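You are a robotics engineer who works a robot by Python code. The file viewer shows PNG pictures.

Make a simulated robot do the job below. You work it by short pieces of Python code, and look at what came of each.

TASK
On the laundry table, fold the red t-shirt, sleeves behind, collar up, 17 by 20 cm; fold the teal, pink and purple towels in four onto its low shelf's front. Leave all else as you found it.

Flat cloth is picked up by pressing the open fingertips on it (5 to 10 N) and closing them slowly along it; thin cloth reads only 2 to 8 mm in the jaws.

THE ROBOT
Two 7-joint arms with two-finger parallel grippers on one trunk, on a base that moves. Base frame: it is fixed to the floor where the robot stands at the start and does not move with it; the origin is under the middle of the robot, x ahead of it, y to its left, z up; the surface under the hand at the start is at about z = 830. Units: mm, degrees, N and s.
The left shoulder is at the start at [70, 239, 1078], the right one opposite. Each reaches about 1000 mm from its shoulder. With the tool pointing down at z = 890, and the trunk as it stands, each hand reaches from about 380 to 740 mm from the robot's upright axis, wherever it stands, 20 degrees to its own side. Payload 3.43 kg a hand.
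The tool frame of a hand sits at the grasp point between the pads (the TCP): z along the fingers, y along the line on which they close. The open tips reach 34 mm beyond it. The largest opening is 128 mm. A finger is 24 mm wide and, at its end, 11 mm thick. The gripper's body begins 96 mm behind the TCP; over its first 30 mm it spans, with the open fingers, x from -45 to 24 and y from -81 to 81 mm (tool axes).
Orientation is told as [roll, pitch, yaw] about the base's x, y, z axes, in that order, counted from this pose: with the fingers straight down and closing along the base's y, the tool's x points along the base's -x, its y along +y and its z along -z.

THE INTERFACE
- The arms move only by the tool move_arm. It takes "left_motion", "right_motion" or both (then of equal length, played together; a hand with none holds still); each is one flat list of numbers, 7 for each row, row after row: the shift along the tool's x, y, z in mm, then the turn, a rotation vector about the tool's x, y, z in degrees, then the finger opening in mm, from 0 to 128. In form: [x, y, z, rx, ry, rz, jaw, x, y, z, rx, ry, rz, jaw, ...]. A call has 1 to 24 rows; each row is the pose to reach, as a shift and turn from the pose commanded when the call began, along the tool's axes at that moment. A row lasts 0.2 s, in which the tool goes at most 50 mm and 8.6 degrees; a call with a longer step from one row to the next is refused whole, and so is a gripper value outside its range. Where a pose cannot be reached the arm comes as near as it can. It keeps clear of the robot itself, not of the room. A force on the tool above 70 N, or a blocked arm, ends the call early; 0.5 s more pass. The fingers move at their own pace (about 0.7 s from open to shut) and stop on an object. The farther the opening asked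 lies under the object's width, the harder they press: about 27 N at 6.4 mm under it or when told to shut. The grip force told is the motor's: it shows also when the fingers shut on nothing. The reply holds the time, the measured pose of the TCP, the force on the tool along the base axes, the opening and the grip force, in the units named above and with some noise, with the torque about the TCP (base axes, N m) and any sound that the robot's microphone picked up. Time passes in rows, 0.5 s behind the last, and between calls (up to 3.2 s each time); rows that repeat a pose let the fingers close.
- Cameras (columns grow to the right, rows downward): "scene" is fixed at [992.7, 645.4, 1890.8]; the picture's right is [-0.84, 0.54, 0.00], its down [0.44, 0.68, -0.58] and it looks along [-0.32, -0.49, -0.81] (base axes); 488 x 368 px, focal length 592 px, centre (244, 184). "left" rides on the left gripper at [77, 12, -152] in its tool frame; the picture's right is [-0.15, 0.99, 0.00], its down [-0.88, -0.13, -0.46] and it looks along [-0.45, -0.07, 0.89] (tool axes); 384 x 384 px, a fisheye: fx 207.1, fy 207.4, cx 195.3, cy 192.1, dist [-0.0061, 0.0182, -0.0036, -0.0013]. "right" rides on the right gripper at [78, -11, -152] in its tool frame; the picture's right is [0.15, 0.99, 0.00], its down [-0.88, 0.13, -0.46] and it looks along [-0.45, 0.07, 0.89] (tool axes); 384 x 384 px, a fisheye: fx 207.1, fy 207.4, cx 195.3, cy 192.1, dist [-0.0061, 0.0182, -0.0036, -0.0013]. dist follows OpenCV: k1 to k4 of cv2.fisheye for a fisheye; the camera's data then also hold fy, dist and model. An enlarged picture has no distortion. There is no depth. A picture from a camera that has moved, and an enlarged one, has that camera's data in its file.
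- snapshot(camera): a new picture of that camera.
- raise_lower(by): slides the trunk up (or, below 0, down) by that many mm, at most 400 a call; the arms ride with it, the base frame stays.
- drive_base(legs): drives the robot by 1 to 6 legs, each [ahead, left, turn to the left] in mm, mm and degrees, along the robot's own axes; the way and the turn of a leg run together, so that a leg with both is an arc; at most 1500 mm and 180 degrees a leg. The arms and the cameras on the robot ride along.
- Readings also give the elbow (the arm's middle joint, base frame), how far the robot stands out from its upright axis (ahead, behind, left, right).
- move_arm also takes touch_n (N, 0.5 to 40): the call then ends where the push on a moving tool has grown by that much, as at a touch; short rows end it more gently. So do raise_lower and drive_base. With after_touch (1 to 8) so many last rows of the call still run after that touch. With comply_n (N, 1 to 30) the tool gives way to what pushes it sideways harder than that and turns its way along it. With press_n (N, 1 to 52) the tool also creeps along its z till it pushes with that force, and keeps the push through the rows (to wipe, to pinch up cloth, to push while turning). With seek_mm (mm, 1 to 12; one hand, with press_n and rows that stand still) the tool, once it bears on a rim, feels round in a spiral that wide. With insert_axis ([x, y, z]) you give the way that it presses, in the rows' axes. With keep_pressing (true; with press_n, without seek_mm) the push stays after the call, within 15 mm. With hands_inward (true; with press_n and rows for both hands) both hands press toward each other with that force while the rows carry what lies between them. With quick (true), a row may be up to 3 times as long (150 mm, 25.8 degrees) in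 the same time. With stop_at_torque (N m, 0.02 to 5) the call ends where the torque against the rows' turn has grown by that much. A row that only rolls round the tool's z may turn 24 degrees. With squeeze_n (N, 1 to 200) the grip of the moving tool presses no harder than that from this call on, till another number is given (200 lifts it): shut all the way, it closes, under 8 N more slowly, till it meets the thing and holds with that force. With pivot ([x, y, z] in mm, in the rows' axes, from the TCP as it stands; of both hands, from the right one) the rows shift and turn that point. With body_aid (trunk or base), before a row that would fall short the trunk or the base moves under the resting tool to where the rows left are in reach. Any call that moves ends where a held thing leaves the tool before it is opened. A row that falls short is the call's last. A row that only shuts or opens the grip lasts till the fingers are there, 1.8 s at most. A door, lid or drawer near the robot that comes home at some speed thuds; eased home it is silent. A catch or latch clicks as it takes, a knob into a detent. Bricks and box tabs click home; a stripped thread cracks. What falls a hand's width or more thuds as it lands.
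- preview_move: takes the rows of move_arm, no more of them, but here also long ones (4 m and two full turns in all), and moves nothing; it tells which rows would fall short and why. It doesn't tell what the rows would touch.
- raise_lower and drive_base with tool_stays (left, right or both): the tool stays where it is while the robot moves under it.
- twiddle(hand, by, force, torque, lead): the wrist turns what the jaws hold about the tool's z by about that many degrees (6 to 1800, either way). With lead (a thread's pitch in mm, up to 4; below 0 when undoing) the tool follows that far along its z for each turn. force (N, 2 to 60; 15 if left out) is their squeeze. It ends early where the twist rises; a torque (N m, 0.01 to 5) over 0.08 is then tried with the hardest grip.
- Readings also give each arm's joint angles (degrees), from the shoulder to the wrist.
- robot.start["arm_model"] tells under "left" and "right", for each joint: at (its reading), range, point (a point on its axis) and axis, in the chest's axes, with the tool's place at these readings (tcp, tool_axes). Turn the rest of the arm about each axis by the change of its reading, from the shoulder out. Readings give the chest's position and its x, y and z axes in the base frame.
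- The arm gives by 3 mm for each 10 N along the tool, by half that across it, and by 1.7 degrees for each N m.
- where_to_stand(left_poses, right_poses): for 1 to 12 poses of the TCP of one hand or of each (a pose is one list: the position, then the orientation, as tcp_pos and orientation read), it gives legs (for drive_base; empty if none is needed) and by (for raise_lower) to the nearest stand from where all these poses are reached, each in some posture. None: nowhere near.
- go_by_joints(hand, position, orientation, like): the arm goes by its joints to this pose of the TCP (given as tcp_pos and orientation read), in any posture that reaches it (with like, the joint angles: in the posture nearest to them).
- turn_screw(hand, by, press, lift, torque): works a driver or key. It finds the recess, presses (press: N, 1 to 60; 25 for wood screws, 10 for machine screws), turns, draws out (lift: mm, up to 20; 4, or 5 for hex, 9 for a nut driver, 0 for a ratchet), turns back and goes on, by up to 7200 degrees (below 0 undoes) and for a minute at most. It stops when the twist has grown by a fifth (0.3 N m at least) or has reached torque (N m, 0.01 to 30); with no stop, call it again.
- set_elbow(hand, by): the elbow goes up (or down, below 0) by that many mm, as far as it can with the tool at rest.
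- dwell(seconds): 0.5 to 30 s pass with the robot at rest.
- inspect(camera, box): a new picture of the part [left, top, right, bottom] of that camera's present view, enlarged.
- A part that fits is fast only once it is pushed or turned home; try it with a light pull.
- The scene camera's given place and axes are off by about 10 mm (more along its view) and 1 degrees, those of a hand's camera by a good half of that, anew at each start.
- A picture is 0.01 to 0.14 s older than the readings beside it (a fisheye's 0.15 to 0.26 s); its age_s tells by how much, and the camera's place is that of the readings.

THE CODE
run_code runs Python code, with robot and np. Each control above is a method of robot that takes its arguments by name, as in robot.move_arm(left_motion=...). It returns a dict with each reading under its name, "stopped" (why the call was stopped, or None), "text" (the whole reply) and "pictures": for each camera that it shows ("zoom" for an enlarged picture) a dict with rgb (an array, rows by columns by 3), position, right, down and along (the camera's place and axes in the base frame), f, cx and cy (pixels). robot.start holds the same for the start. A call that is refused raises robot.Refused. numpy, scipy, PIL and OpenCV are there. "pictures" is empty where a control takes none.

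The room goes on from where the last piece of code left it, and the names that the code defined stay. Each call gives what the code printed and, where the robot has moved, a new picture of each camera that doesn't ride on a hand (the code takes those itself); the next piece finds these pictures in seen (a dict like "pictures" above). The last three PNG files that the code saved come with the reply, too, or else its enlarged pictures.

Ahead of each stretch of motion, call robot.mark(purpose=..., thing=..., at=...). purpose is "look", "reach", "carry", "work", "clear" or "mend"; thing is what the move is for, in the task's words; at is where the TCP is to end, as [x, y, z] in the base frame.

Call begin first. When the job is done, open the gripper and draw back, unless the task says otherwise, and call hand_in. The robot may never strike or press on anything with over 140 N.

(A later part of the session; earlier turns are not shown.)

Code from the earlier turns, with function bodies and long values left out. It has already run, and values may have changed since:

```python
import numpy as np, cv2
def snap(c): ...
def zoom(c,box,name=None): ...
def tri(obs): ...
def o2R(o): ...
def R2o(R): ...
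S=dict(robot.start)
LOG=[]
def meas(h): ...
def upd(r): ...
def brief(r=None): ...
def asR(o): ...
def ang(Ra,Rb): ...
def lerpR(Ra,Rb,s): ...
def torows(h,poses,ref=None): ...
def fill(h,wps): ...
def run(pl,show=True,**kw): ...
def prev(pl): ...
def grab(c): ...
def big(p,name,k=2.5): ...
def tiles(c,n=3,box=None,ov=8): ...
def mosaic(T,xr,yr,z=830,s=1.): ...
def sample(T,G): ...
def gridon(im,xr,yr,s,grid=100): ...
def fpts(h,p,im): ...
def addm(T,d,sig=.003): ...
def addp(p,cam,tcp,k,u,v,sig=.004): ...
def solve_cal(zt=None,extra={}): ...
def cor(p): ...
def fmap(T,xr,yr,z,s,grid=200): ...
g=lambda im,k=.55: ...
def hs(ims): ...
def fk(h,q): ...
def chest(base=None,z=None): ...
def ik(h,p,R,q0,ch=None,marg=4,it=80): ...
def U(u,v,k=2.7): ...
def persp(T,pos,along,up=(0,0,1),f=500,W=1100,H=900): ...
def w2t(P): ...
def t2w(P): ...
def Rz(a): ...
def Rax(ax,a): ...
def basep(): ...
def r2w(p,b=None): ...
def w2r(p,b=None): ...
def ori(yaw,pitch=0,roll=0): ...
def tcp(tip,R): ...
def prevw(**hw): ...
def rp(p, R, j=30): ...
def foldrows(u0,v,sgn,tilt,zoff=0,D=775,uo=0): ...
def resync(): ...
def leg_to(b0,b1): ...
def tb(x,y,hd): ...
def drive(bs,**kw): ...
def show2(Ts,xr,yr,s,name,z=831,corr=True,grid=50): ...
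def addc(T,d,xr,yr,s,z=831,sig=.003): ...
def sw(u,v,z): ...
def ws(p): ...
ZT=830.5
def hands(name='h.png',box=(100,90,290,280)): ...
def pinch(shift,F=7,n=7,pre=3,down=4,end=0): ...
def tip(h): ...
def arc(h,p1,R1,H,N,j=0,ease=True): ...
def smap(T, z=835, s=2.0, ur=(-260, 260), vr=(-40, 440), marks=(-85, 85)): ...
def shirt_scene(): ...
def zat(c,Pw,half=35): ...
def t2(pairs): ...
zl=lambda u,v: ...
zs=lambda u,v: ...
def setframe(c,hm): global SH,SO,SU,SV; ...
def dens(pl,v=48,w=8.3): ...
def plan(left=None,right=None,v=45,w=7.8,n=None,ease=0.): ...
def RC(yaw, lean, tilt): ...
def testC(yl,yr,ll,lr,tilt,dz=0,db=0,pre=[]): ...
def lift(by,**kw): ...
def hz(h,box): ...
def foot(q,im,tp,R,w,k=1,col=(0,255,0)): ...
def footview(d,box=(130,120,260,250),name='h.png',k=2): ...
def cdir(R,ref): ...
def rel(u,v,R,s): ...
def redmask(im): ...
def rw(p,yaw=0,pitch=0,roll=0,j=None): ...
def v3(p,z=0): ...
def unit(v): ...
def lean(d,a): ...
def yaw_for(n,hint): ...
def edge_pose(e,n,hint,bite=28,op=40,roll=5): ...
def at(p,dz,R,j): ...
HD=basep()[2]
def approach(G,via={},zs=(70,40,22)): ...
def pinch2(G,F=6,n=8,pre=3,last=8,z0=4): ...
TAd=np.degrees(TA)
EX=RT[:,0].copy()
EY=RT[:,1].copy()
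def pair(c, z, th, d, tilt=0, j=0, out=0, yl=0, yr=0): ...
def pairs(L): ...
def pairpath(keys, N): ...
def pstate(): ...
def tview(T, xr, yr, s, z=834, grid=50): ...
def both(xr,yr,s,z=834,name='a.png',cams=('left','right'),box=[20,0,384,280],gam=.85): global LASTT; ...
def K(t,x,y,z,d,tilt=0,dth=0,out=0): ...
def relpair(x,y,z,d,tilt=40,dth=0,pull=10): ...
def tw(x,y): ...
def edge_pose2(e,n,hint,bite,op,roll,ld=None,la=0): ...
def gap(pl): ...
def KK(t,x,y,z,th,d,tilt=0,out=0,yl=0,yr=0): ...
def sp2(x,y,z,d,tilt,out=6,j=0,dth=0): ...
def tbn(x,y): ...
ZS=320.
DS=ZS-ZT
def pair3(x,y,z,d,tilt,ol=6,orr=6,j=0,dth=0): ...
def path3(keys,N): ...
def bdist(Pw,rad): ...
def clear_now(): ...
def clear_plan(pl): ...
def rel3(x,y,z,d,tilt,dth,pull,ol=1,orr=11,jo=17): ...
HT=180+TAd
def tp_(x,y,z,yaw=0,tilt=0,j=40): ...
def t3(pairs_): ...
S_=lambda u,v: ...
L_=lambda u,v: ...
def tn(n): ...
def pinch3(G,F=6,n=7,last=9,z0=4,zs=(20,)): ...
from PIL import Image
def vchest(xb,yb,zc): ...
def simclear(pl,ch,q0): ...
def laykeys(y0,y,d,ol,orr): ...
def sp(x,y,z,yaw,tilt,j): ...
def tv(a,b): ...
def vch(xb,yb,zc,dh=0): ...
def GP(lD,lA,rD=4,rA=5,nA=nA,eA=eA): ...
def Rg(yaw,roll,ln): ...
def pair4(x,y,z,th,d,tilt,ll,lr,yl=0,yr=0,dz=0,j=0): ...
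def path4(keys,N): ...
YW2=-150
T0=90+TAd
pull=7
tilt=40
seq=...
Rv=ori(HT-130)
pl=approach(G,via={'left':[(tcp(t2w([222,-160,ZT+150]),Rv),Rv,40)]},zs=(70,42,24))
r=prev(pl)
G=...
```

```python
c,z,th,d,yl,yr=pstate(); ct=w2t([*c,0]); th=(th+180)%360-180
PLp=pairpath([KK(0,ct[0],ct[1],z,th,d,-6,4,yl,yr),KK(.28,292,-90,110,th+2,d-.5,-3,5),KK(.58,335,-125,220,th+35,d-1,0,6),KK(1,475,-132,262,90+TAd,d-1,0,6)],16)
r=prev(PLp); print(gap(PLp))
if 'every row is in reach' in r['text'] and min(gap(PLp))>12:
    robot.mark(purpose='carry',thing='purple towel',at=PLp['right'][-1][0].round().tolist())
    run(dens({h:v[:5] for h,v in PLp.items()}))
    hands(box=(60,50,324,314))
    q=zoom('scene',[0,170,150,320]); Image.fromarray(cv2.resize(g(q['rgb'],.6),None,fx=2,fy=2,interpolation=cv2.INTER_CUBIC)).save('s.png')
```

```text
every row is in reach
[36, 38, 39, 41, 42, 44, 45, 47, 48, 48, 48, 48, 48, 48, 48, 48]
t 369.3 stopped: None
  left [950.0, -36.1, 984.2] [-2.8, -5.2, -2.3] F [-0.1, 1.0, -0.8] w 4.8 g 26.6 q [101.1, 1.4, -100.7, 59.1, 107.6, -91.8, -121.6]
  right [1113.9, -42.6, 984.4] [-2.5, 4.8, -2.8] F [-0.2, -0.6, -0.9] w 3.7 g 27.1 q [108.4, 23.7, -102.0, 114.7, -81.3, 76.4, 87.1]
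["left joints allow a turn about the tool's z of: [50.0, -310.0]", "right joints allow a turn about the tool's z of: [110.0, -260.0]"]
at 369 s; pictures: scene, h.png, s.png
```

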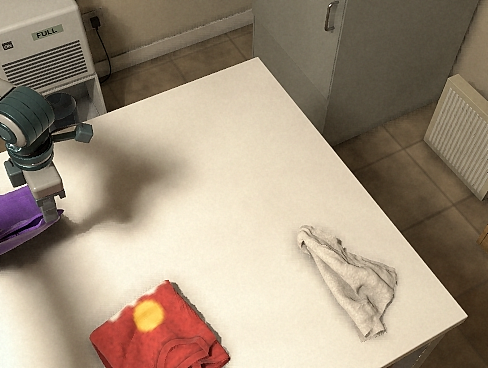

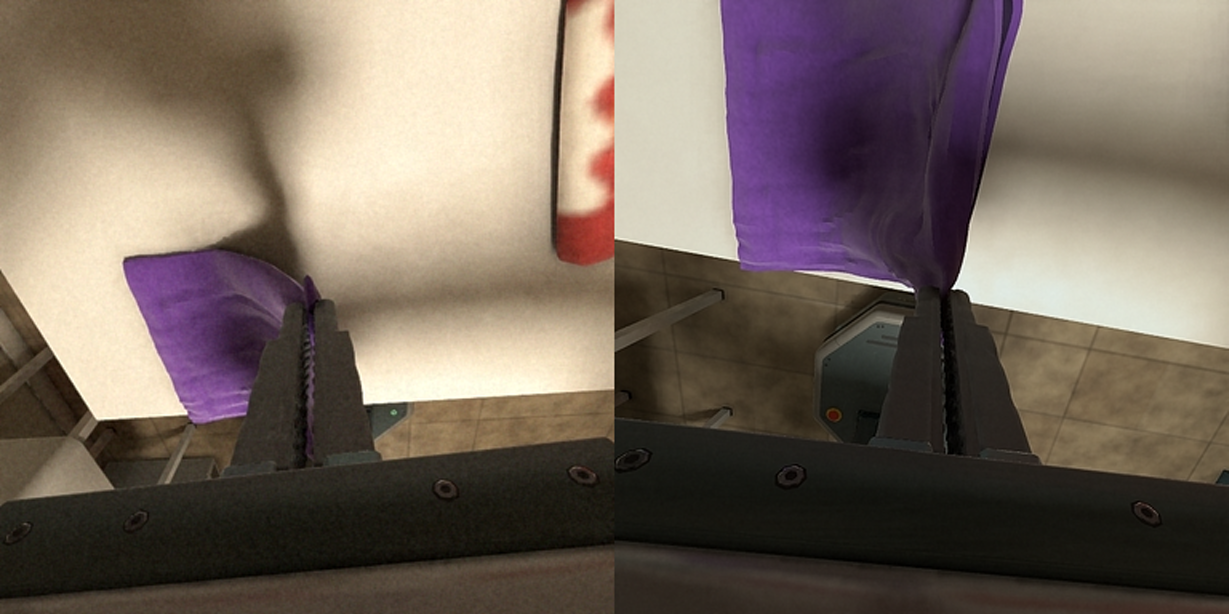

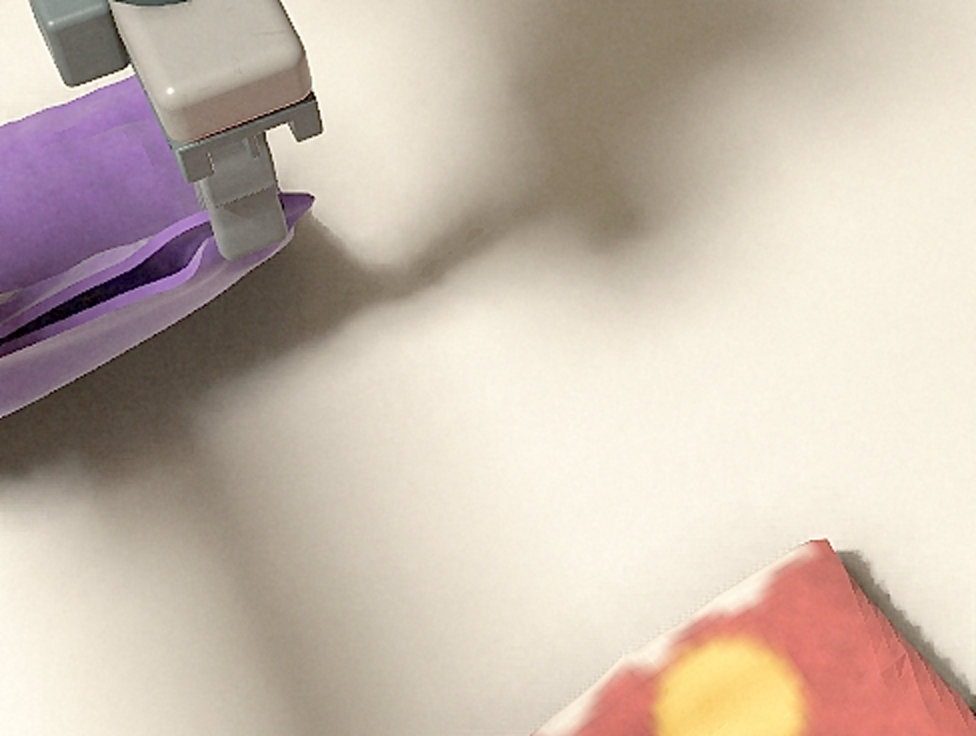

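```python
q=zoom('right',(150,90,260,200)); Image.fromarray(cv2.resize(g(q['rgb'],.5),None,fx=2.4,fy=2.4,interpolation=cv2.INTER_CUBIC)).save('h.png')
```

```text
at 369 s; pictures: h.png
```

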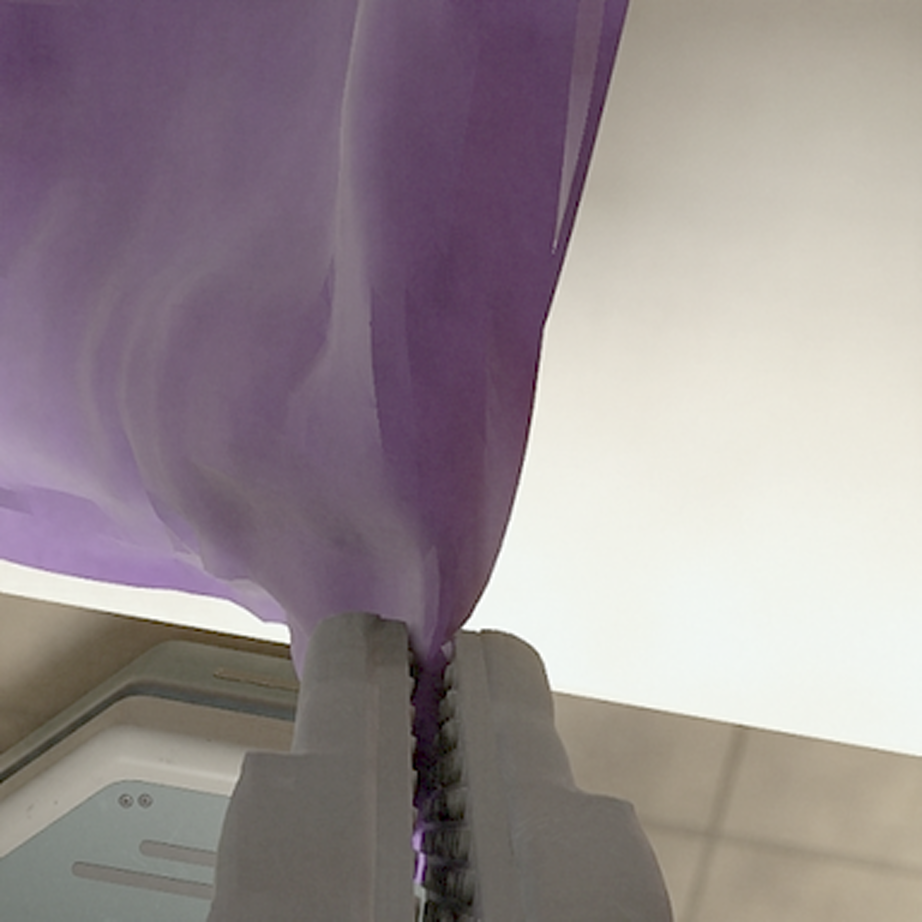

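```python
run(dens({h:v[5:] for h,v in PLp.items()}))
hands(box=(60,30,324,294)); print(pstate())
```

```text
!! off/stop at chunk 0 of 16
t 374.0 stopped: None
  left [1204.8, -174.3, 1122.2] [0.1, -5.7, 85.4] F [-0.2, 1.2, -0.6] w 4.8 g 27.0 q [130.8, 31.7, -103.1, 123.9, 124.4, -74.2, -5.0]
  right [1217.0, -9.6, 1124.1] [-0.2, 6.0, 85.2] F [-0.5, -0.4, -0.1] w 3.7 g 26.8 q [112.2, 32.2, -80.1, 123.5, -62.6, 91.0, 4.9]
["left joints allow a turn about the tool's z of: [180.0, -220.0]", "right joints allow a turn about the tool's z of: [220.0, -180.0]"]
(array([1210.74986224,  -92.05902643]), np.float64(259.9340810751098), np.float64(85.83878611539659), np.float64(158.15738105994325), np.float64(-0.4387861153965673), np.float64(-0.35135996525008295))
at 374 s; pictures: scene, h.png
```

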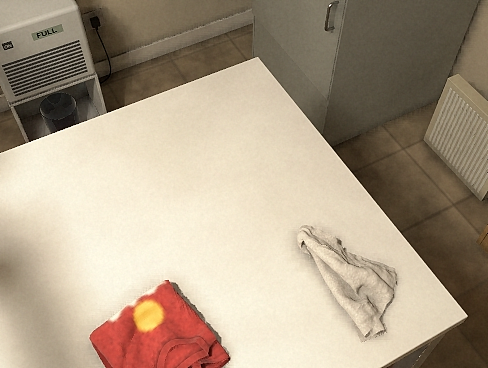

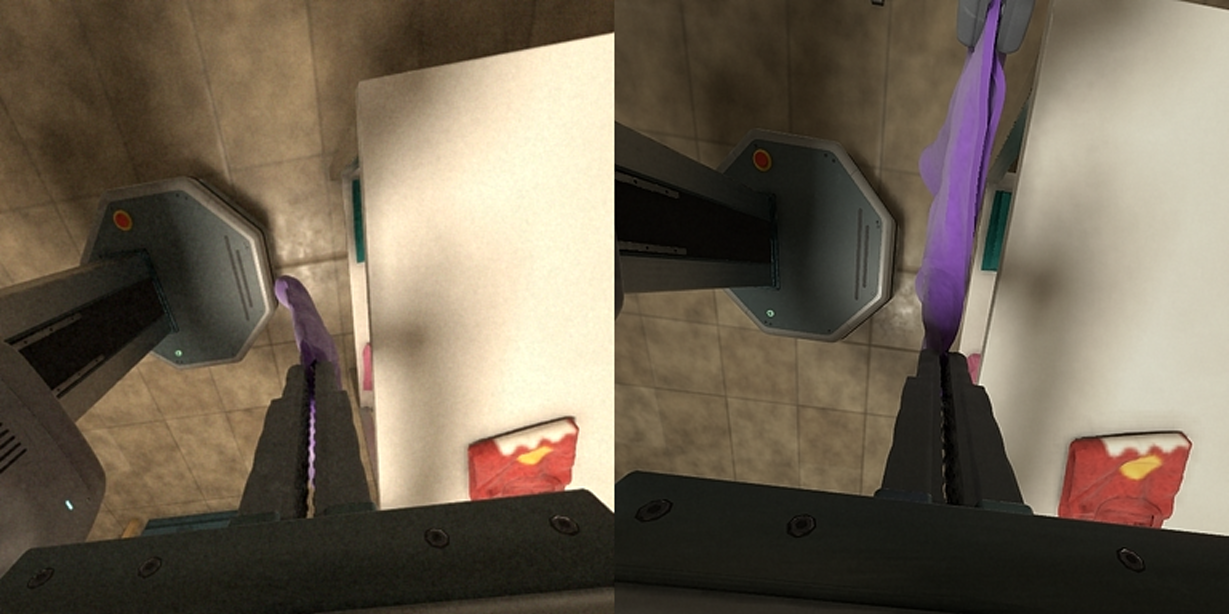

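```python
q=zoom('right',(135,40,275,200)); Image.fromarray(cv2.resize(g(q['rgb'],.5),None,fx=2.4,fy=2.4,interpolation=cv2.INTER_CUBIC)).save('h.png')
YU=-26
for xb,yb in[(1075,-26),(1075,-70)]:
    ch=vch(xb,yb,756); x0=475+xb-903
    keys=[(0,x0,yb,260+510-400,158,0,6,6),(.14,x0-40,(yb*2+YU)/3,250,158,10,7,5),(.28,540,YU,150,158,26,8,4),(.44,448,YU,68,158,44,8,4),(.62,335,YU,62,158,44,8,4),(.76,275,YU,86,158,47,8,4),(.87,236,YU,114,158,50,8,4),(1,190,YU,138,158,53,8,4)]
    pl=path3(keys,28); simclear(pl,ch,{h:S[h+'_joint angles'] for h in pl})
```

```text
left hand [114 111 428  98] forearm [ 69  85 440 230] err 0.3 q [  98.   16. -129.   81.   34.  -38.   16.]
   right hand [113 310 216  98] forearm [ 95 370 112 231] err 0.3 q [  87.   20. -108.   80. -146.   51.   -1.]
   left hand [114 111 428  98] forearm [ 64  81 440 230] err 0.3 q [  99.   11. -131.   78.   37.  -38.   19.]
   right hand [113 310 216  98] forearm [100 370 123 231] err 0.3 q [  86.   25. -106.   82. -147.   50.   -5.]
at 377 s; pictures: h.png
```

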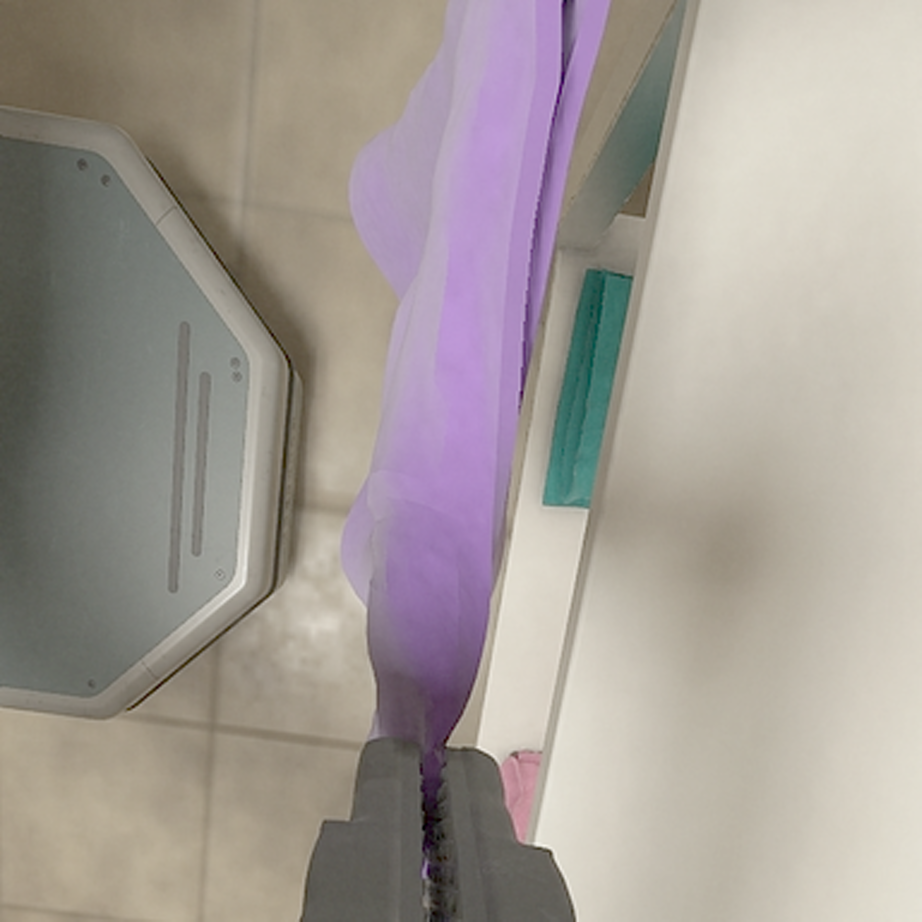

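```python
robot.mark(purpose='carry',thing='purple towel',at=t2w([190,55,ZS+160]).round().tolist())
r=drive([tbn(1075,YU)])
if not r['stopped']:
    clear_now(); lift(-400); clear_now()
    print(w2t(tip('left')),w2t(tip('right')),pstate())
    both((130,420),(-390,390),.98,z=ZS+4,box=[0,0,384,330],gam=.7); hands(box=(60,30,324,294))
```

```text
legs [[-172.2, -106.4, -0.0]]
t 378.9 stopped: None
  left [1384.7, -82.3, 1121.8] [0.0, -5.7, 85.5] F [0.0, 0.2, -1.0] w 4.8 g 27.4 q [130.8, 31.7, -103.1, 123.8, 124.4, -74.3, -5.1]
  right [1396.6, 82.6, 1123.8] [-0.3, 6.0, 85.2] F [-0.2, -0.6, -0.6] w 3.7 g 27.1 q [112.2, 32.2, -80.2, 123.4, -62.6, 91.0, 4.8]
base [1815.6, -33.9, 175.4] want [1816.7  -33.5  175.5] table frame [1074.  -26.    0.] out [510.0, 300.0, 510.0, 510.0]
left hand [397, 486, 623, 867] forearm [530, 588, 728, 1018] elbow_t [ 709. -463. 1399.]
right hand [398, 588, 512, 869] forearm [470, 699, 502, 953] elbow_t [ 654.  415. 1304.]
t 384.4 stopped: None
  left [1386.0, -81.9, 722.7] [0.1, -5.7, 85.4] F [-0.2, 0.9, 0.1] w 4.8 g 26.9 q [130.8, 31.7, -103.1, 123.8, 124.3, -74.2, -5.1]
  right [1397.4, 82.3, 725.0] [-0.2, 6.0, 85.2] F [-0.1, -0.3, -0.2] w 3.7 g 26.7 q [112.2, 32.1, -80.2, 123.2, -62.7, 91.1, 4.7]
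chest [1812.3, -32.8, 756.2]
left hand [159, 283, 468, 501] forearm [228, 286, 517, 639] elbow_t [ 709. -463. 1000.]
right hand [157, 416, 305, 502] forearm [197, 476, 218, 578] elbow_t [653. 415. 905.]
[ 649.33833755 -104.71530083  688.86816215] [647.93913261  52.94117222 691.18646156] (array([1.39171628e+03, 1.09667586e-01]), np.float64(-140.47268814369954), np.float64(85.9959142027902), np.float64(157.66268191781455), np.float64(-0.5959142027901976), np.float64(-0.7959142027901862))
at 385 s; pictures: scene, a.png, h.png
```

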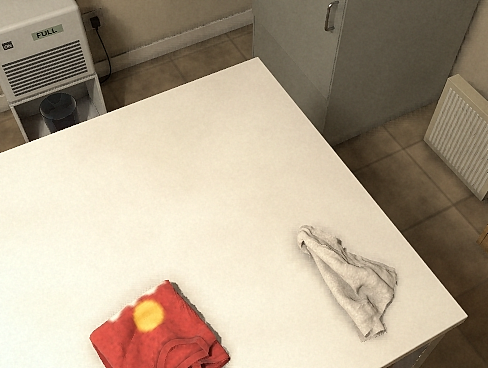

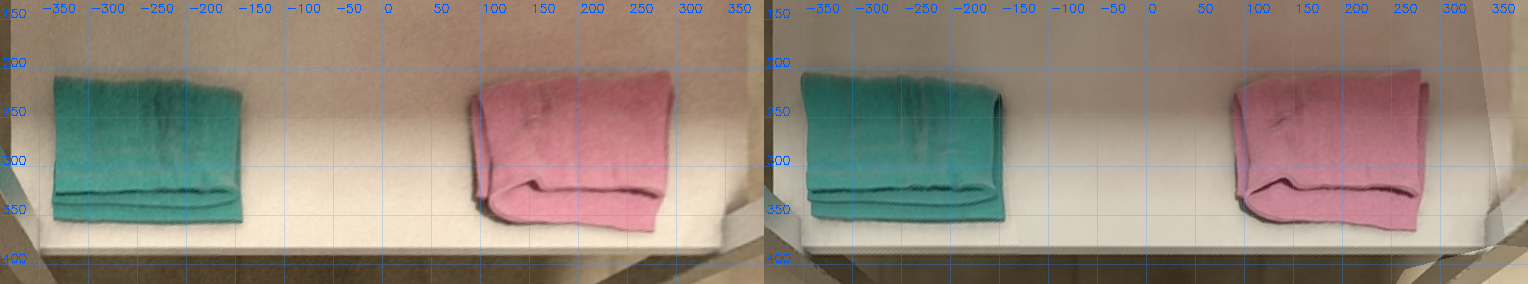

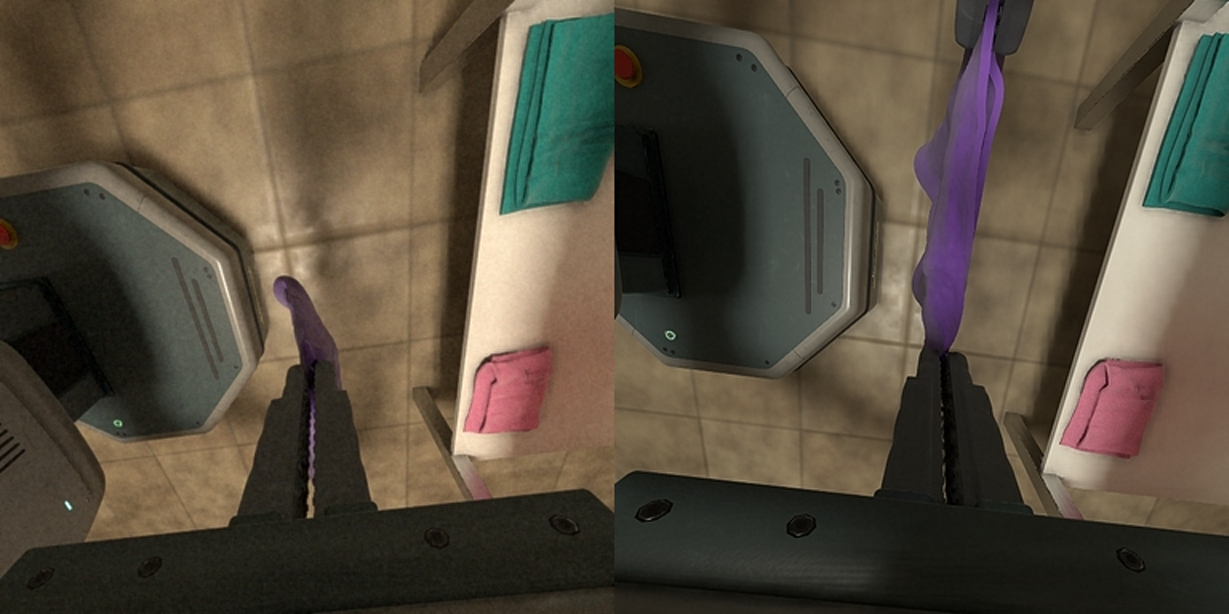

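```python
YU=-30; OL,OR=7,4
c,z,th,d,_,_=pstate(); ct=w2t([*c,0]); d=158
keys=[(0,ct[0],ct[1],z-DS,d,0,6,6,th-90-TAd),(.14,612,-28,255,d,10,6,5,0),(.28,540,YU,150,d,26,OL,OR,0),(.44,448,YU,68,d,44,OL,OR,0),(.62,335,YU,62,d,44,OL,OR,0),(.76,275,YU,86,d,47,OL,OR,0),(.87,236,YU,114,d,50,OL,OR,0),(1,190,YU,138,d,53,OL,OR,0)]
pl=path3(keys,26); clear_plan(pl); print(min(gap(pl))); r=prev(pl)
def fore(pb):
    m=1e9
    for h in pb:
        q_=S[h+'_joint angles']
        for p,R,j in pb[h]:
            q_,e,el=ik(h,p,R,q_,marg=1); m=min(m,min(bdist(np.linspace(p-236*R[:,2],el,12),np.linspace(52,68,12))))
    return m
if 'every row is in reach' in r['text']:
    pa={h:v[:16] for h,v in pl.items()}; pb={h:v[16:] for h,v in pl.items()}
    r=run(dens(pa)); clear_now(); print('ahead',fore(pb))
    hands(box=(30,20,354,344))
    both((150,480),(-220,170),1.9,z=ZS+4,gam=.65)
```

```text
left hand [114 110 429  98] forearm [ 69  86 439 230] (top, left leg, right leg, shelf)
right hand [113 306 220  98] forearm [ 94 366 114 231] (top, left leg, right leg, shelf)
43
every row is in reach
t 389.1 stopped: None
  left [1097.3, -64.7, 405.2] [43.9, -5.1, 80.7] F [-0.7, 1.7, 0.7] w 4.8 g 26.7 q [93.8, 23.9, -124.9, 104.5, 30.3, -54.4, 20.5]
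  right [1111.0, 100.2, 404.8] [44.1, 2.9, 88.1] F [-1.0, -0.3, 0.2] w 3.3 g 27.0 q [83.7, 25.7, -110.0, 103.6, -149.6, 65.5, 9.0]
["left joints allow a turn about the tool's z of: [210.0, -250.0]", "right joints allow a turn about the tool's z of: [200.0, -210.0]"]
left hand [190, 132, 431, 97] forearm [132, 125, 457, 239] elbow_t [ 600. -414.  764.]
right hand [192, 319, 242, 96] forearm [160, 388, 142, 239] elbow_t [607. 372. 701.]
ahead 75
at 390 s; pictures: scene, h.png, a.png
```

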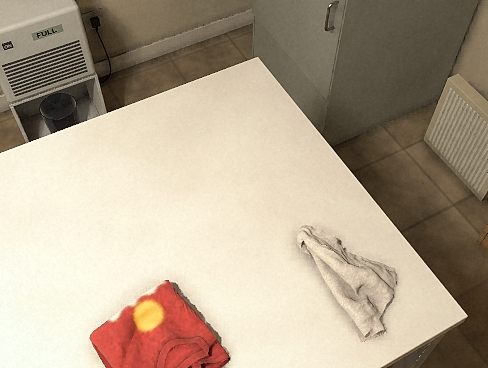

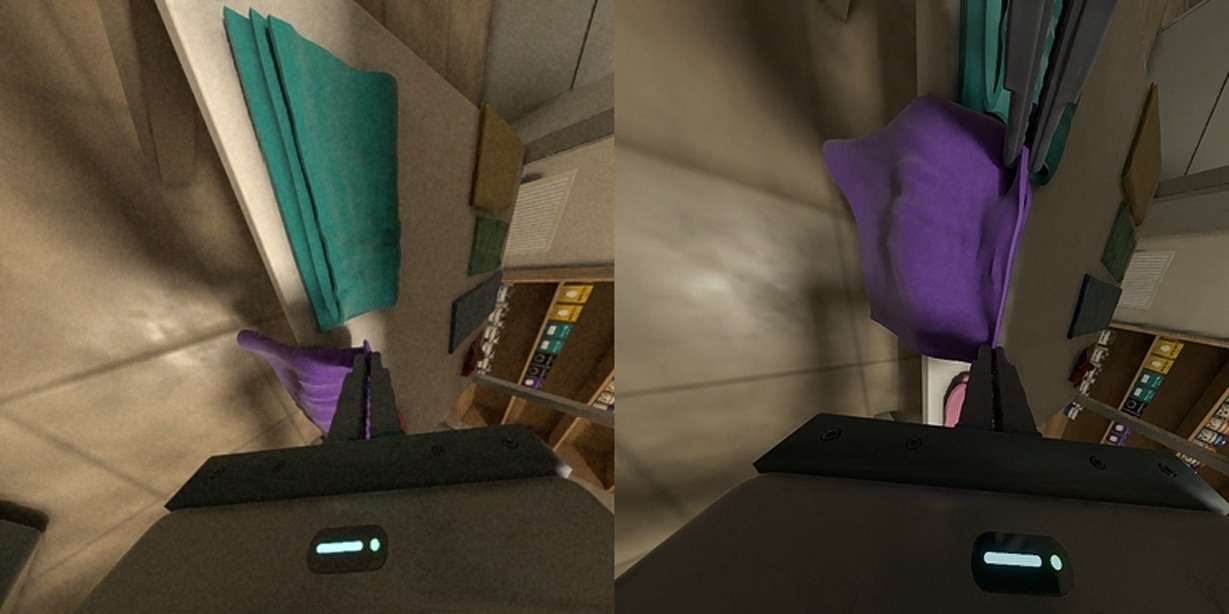

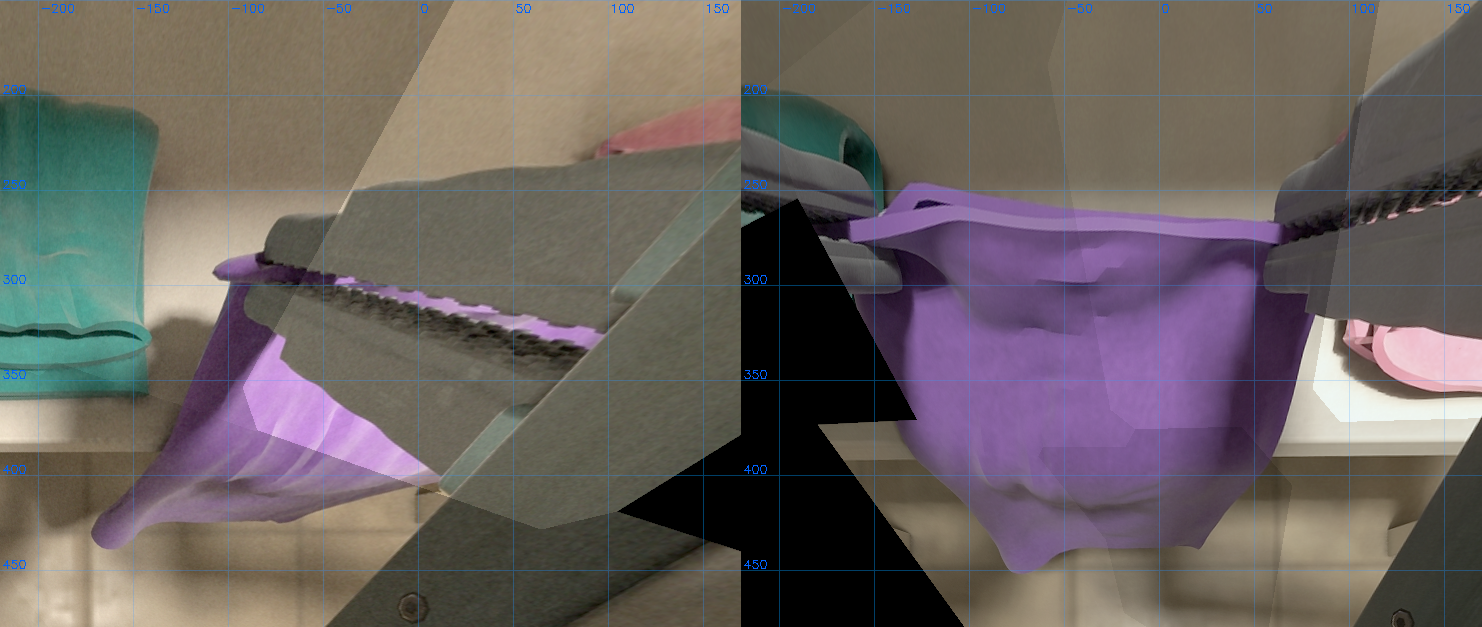

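```python
a=zoom('right',(190,130,260,215)); b=zoom('right',(200,75,270,160))
Image.fromarray(cv2.resize(g(np.hstack([a['rgb'],b['rgb']]),.55),None,fx=2,fy=2,interpolation=cv2.INTER_CUBIC)).save('h.png')
print([ (l.split('right_width:')[1].split()[0]) for l in LOG[-8:]])
```

```text
['4.4', '4.4', '38.5', '41.4', '4.1', '3.7', '3.7', '3.3']
at 390 s; pictures: h.png
```

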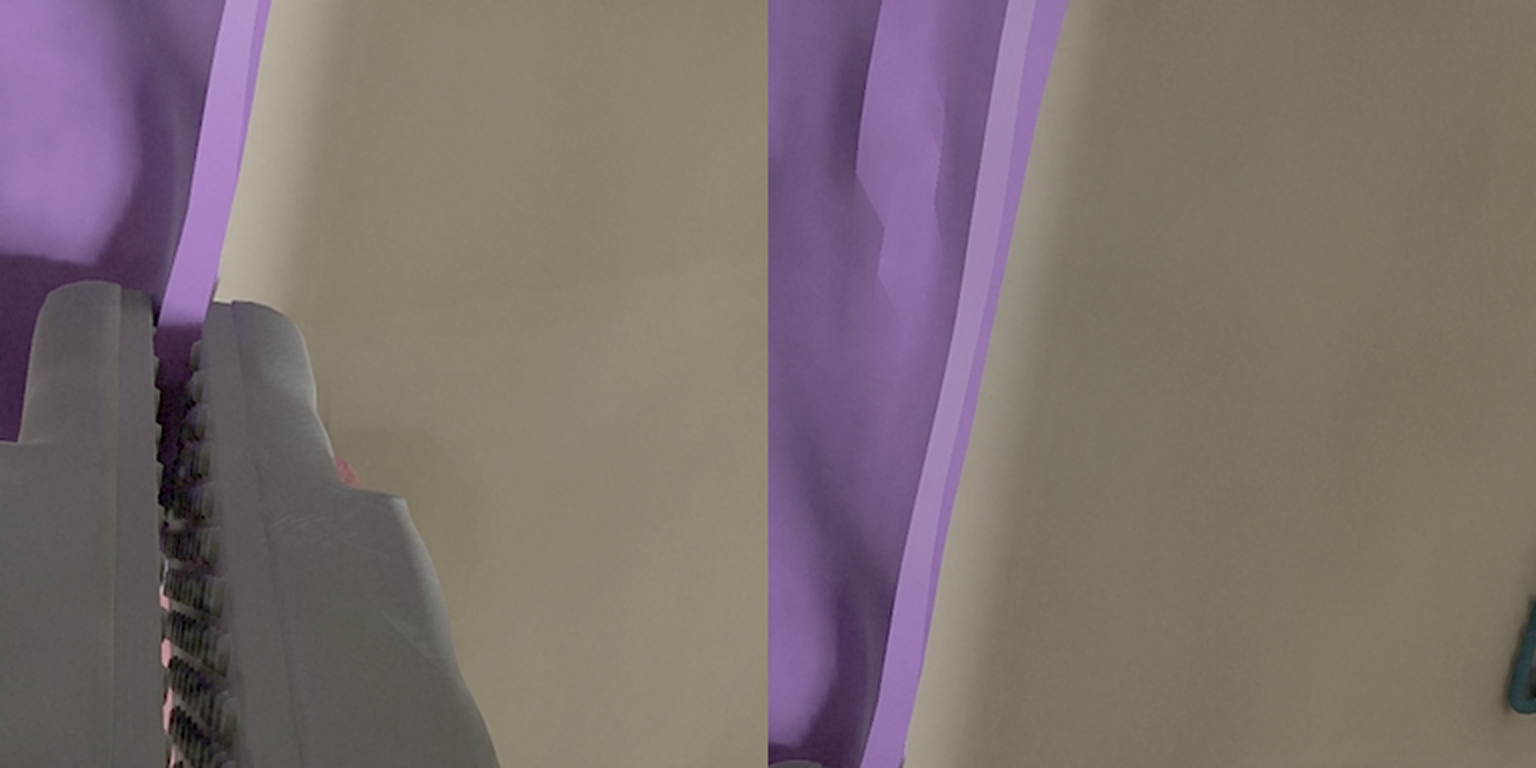

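```python
r=run(dens(pb)); clear_now()
both((120,440),(-200,150),2.0,z=ZS+4,gam=.65); hands(box=(30,20,354,344))
```

```text
t 392.9 stopped: None
  left [953.0, -53.7, 476.9] [53.3, -4.1, 79.8] F [-1.0, 1.7, 1.2] w 4.8 g 27.2 q [96.6, 18.4, -124.3, 81.7, 33.9, -41.0, 11.8]
  right [967.3, 111.7, 477.0] [53.3, 2.3, 88.7] F [-1.6, -0.2, 0.1] w 3.3 g 26.8 q [87.3, 20.1, -107.3, 81.0, -147.4, 52.3, -1.4]
["left joints allow a turn about the tool's z of: [210.0, -260.0]", "right joints allow a turn about the tool's z of: [210.0, -200.0]"]
left hand [115, 109, 430, 144] forearm [74, 81, 440, 246] elbow_t [ 589. -375.  786.]
right hand [115, 307, 219, 143] forearm [96, 367, 113, 247] elbow_t [592. 332. 728.]
at 394 s; pictures: scene, a.png, h.png
```

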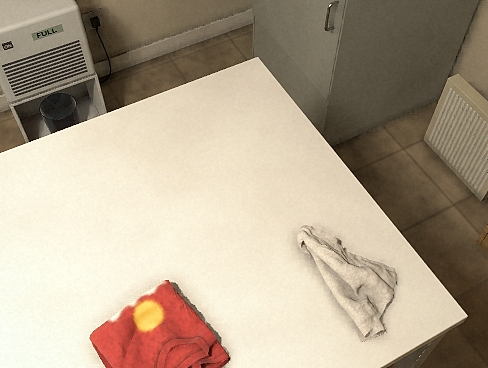

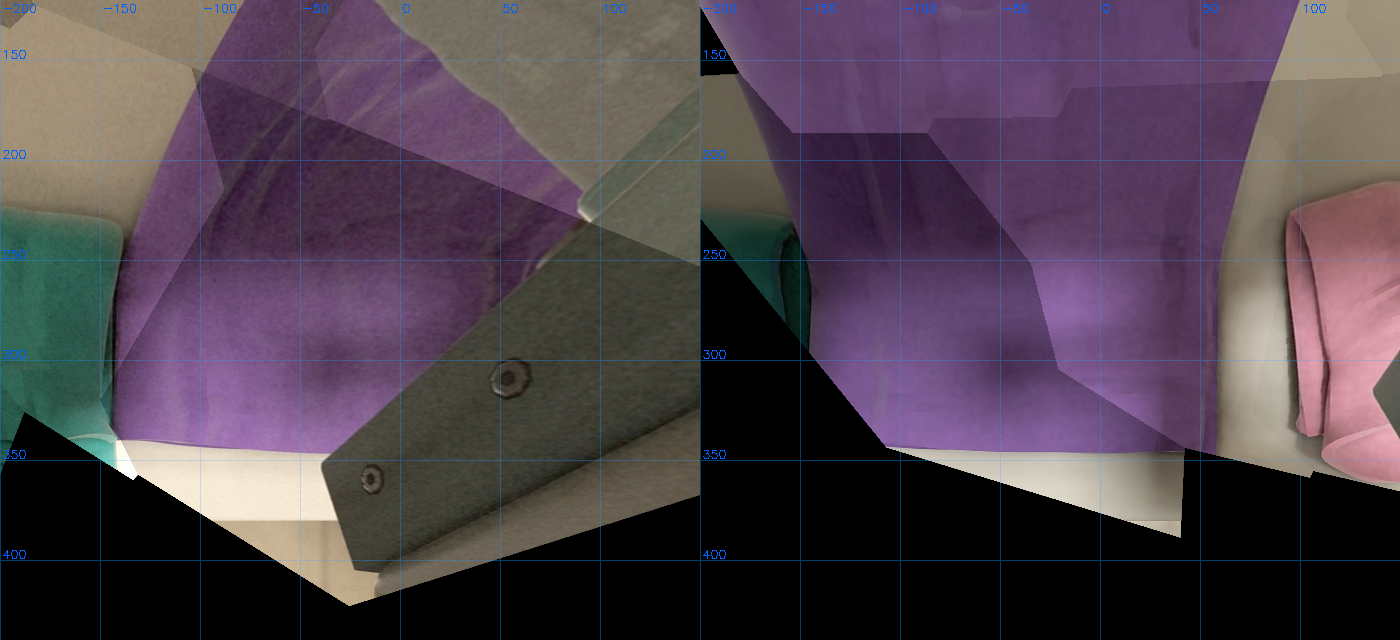

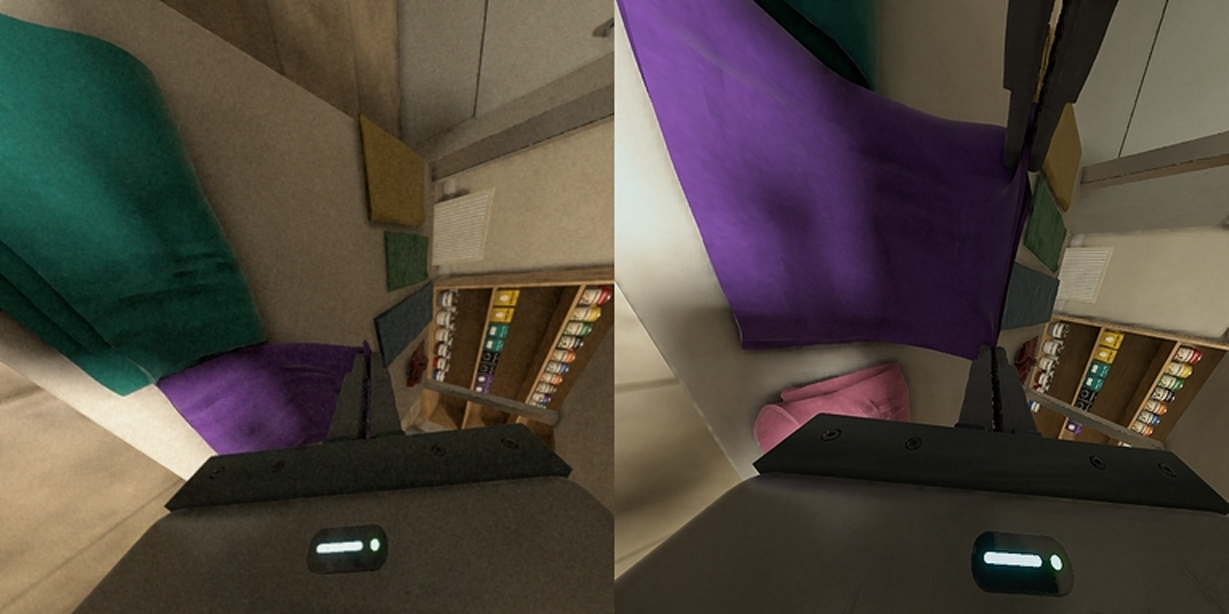

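```python
pl=path3([(0,190,YU,138,d,53,OL,OR,0),(.27,233,YU-2,119,d,53,OL,OR,0),(.56,277,YU-5,91,d,52,OL,OR,0),(.82,308,YU-7,62,d,50,OL,OR,0),(1,321,YU-8,44,d,48,OL,OR,0)],10)
r=prev(pl); clear_plan(pl)
if 'every row is in reach' in r['text']:
    robot.mark(purpose='work',thing='purple towel',at=pl['right'][-1][0].round().tolist())
    run(dens(pl))
    both((150,420),(-190,120),2.3,z=ZS+4,gam=.65); hands(box=(60,60,324,324))
```

```text
every row is in reach
left hand [121 108 431  75] forearm [ 84  86 441 211] (top, left leg, right leg, shelf)
right hand [120 304 222  75] forearm [106 367 116 212] (top, left leg, right leg, shelf)
t 396.5 stopped: None
  left [1081.7, -71.4, 385.2] [48.4, -4.9, 80.1] F [-1.1, 2.2, 2.1] w 4.8 g 27.0 q [89.7, 24.6, -124.4, 101.9, 21.5, -54.7, 23.0]
  right [1095.4, 93.9, 385.4] [48.1, 2.6, 88.6] F [-1.6, 0.0, 0.7] w 3.3 g 27.0 q [80.3, 24.2, -109.9, 100.1, -156.8, 64.7, 10.6]
["left joints allow a turn about the tool's z of: [220.0, -250.0]", "right joints allow a turn about the tool's z of: [190.0, -220.0]"]
at 397 s; pictures: scene, a.png, h.png
```

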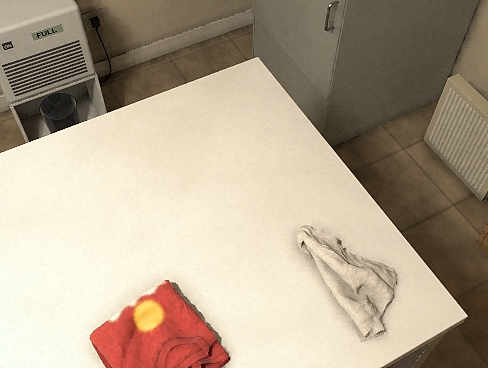

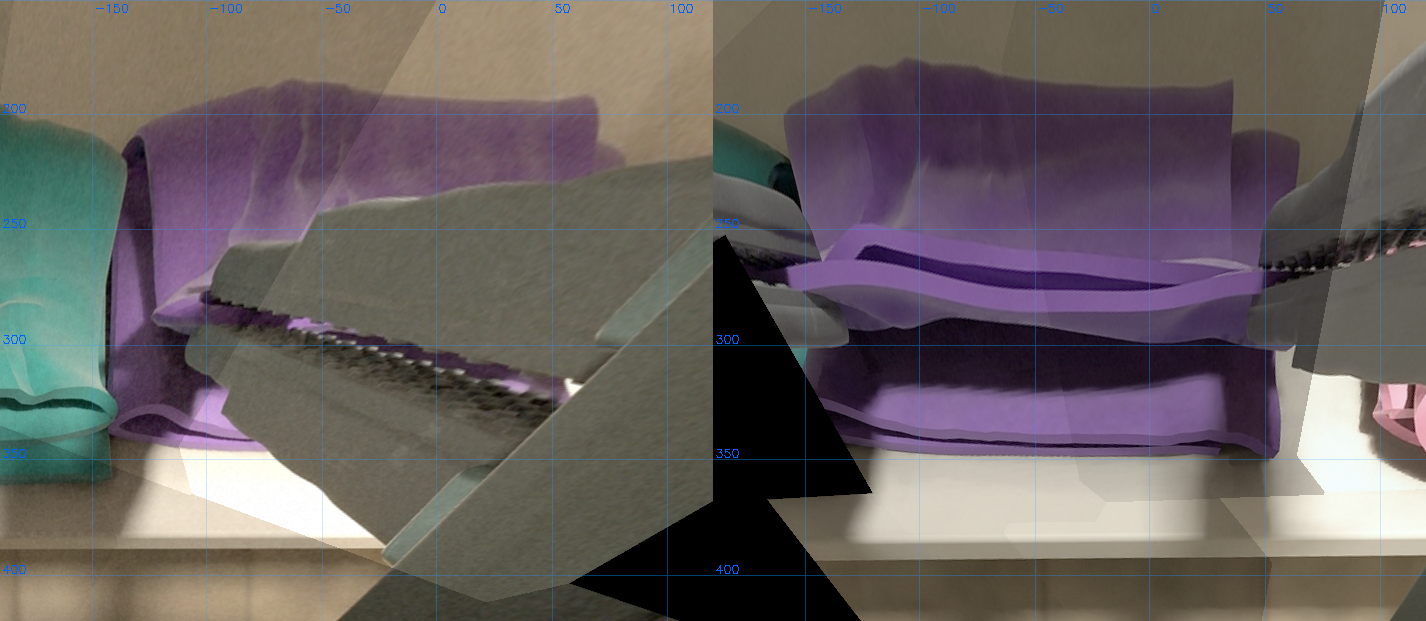

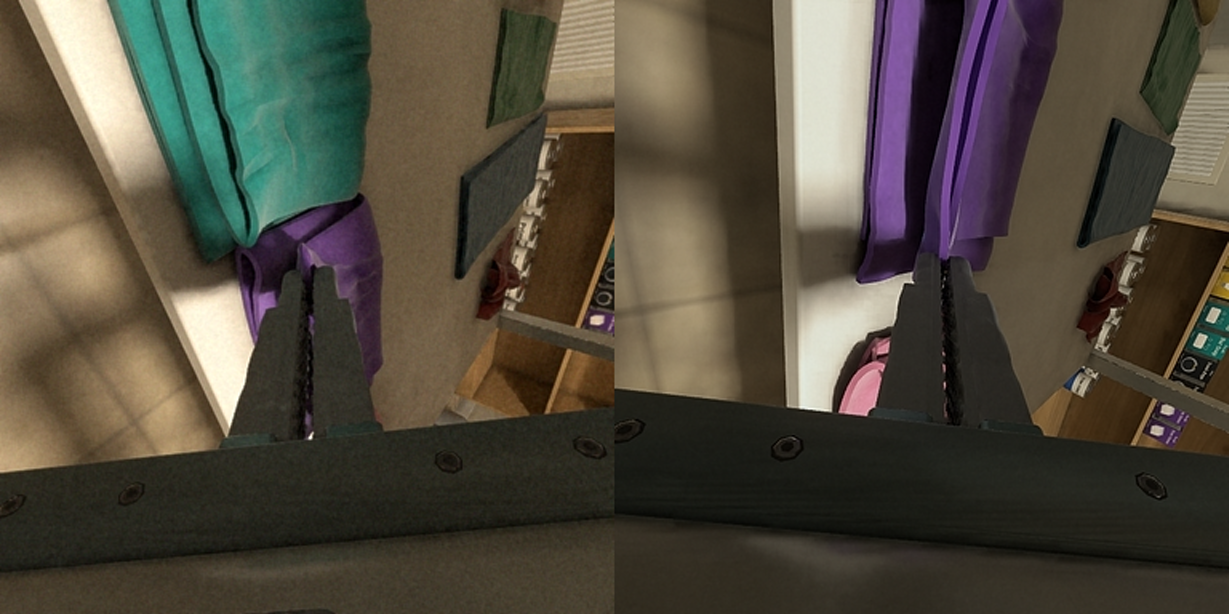

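```python
Y=YU-8; te=47
a=path3([(0,321,Y,44,d,48,OL,OR,0),(.5,328,Y,34,d,47.5,OL,OR,-.6),(1,331,Y,28,d,te,OL,OR,-1.2)],2)
b=rel3(331,Y,28,d,te,-1.2,2,OL,OR,21)
pl={h:a[h]+b[h][1:] for h in a}
r=prev(pl); clear_plan(pl)
if 'every row is in reach' in r['text']:
    robot.mark(purpose='clear',thing='purple towel',at=pl['right'][-1][0].round().tolist())
    run(dens(pl))
    both((150,420),(-370,320),1.1,z=ZS+8,gam=.65,box=[0,0,384,300]); hands(box=(30,30,354,354))
```

```text
every row is in reach
left hand [146 122 439  58] forearm [142 126 467 202] (top, left leg, right leg, shelf)
right hand [148 309 251  59] forearm [146 378 146 206] (top, left leg, right leg, shelf)
t 399.5 stopped: None
  left [1205.5, -82.3, 481.2] [28.3, -6.0, 81.6] F [-0.2, 0.6, 0.8] w 32.2 g 0.0 q [107.7, 28.2, -124.1, 121.0, 57.0, -56.3, 13.8]
  right [1220.7, 82.8, 481.7] [28.1, 3.5, 86.7] F [-1.0, 0.3, -0.3] w 32.6 g 0.0 q [92.4, 28.1, -103.7, 119.2, -123.6, 76.4, 7.6]
["left joints allow a turn about the tool's z of: [200.0, -210.0]", "right joints allow a turn about the tool's z of: [200.0, -210.0]"]
at 400 s; pictures: scene, a.png, h.png
```

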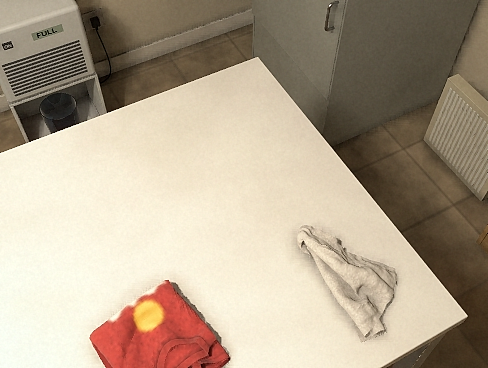

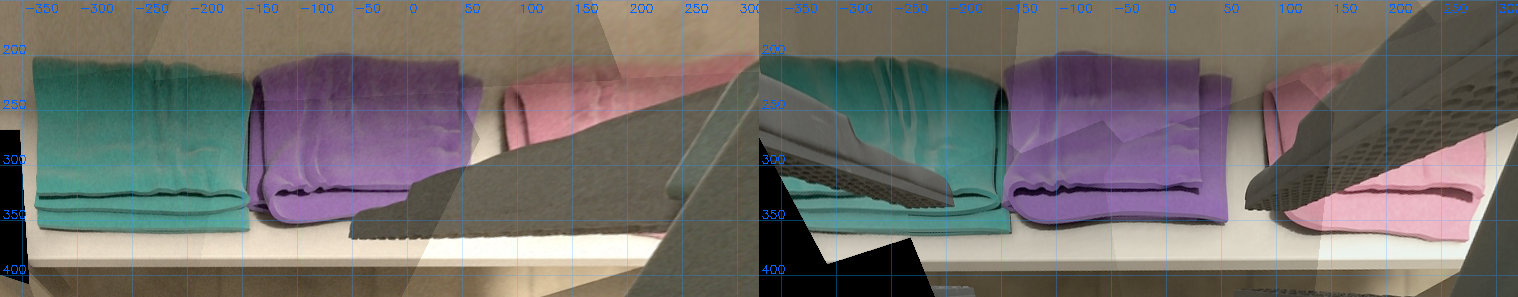

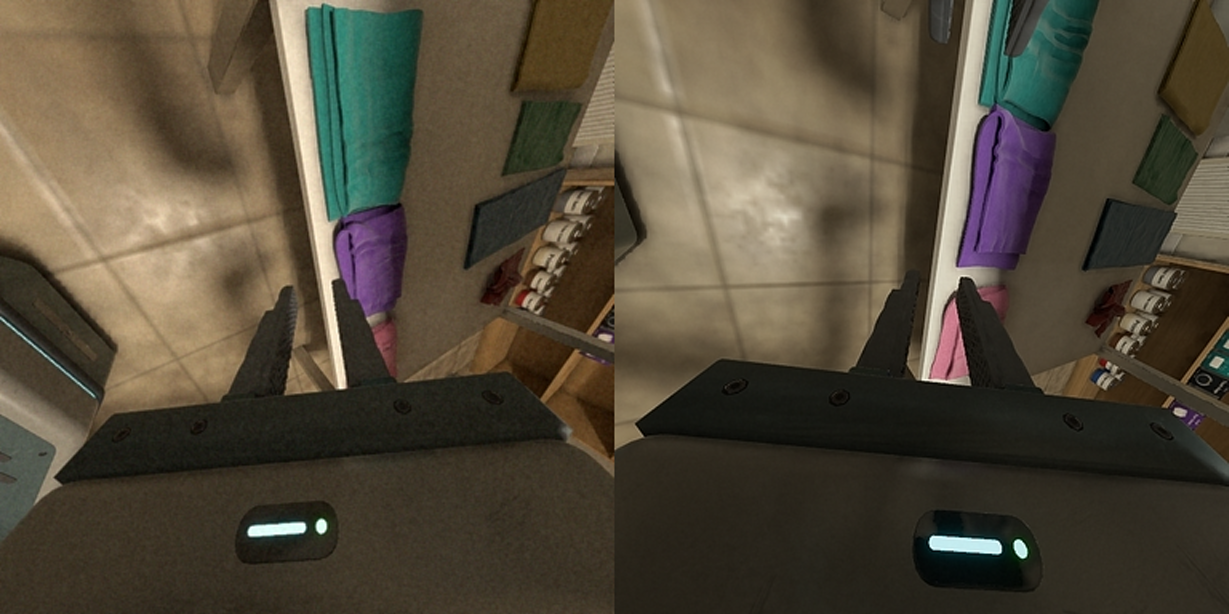

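```python
pl=plan(left=[sp(530,-135,205,-90,18,45),sp(610,-150,285,-90,8,60)],right=[sp(530,65,205,-90,18,45),sp(610,90,285,-90,8,60)],ease=.3)
r=prev(pl); clear_plan(pl); print(gap(pl))
if 'every row is in reach' in r['text']:
    robot.mark(purpose='clear',thing='purple towel',at=pl['right'][-1][0].round().tolist())
    run(dens(pl)); clear_now()
    TL=tiles('left',4,[20,0,384,300]); TR=tiles('right',4,[20,0,384,300])
    Image.fromarray(np.vstack([g(tview(T,(170,410),(-390,330),2.0,ZS+10),.65) for T in(TL,TR)])).save('a.png')
    Image.fromarray(np.hstack([g(tview(T,(-400,410),(-400,400),.9,ZS+6),.55) for T in(TL,TR)])).save('s.png')
```

```text
every row is in reach
left hand [124 193 450 253] forearm [151 174 482 410] (top, left leg, right leg, shelf)
right hand [124 349 266 254] forearm [147 409 159 412] (top, left leg, right leg, shelf)
[45, 47, 54, 66, 76, 85]
t 401.3 stopped: None
  left [1347.2, -121.7, 637.0] [8.1, -0.1, 85.6] F [-1.0, 0.1, -0.3] w 60.3 g 0.1 q [128.1, 32.3, -114.0, 130.5, 105.4, -69.0, 0.1]
  right [1366.3, 118.9, 637.5] [8.1, 0.0, 85.6] F [-0.9, 0.0, -0.1] w 60.7 g 0.0 q [108.7, 34.3, -90.4, 130.0, -79.9, 88.7, 5.3]
["left joints allow a turn about the tool's z of: [170.0, -190.0]", "right joints allow a turn about the tool's z of: [170.0, -180.0]"]
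left hand [144, 244, 489, 412] forearm [198, 252, 516, 559] elbow_t [ 698. -468.  979.]
right hand [144, 412, 275, 413] forearm [188, 464, 207, 550] elbow_t [651. 429. 875.]
at 401 s; pictures: scene, a.png, s.png
```

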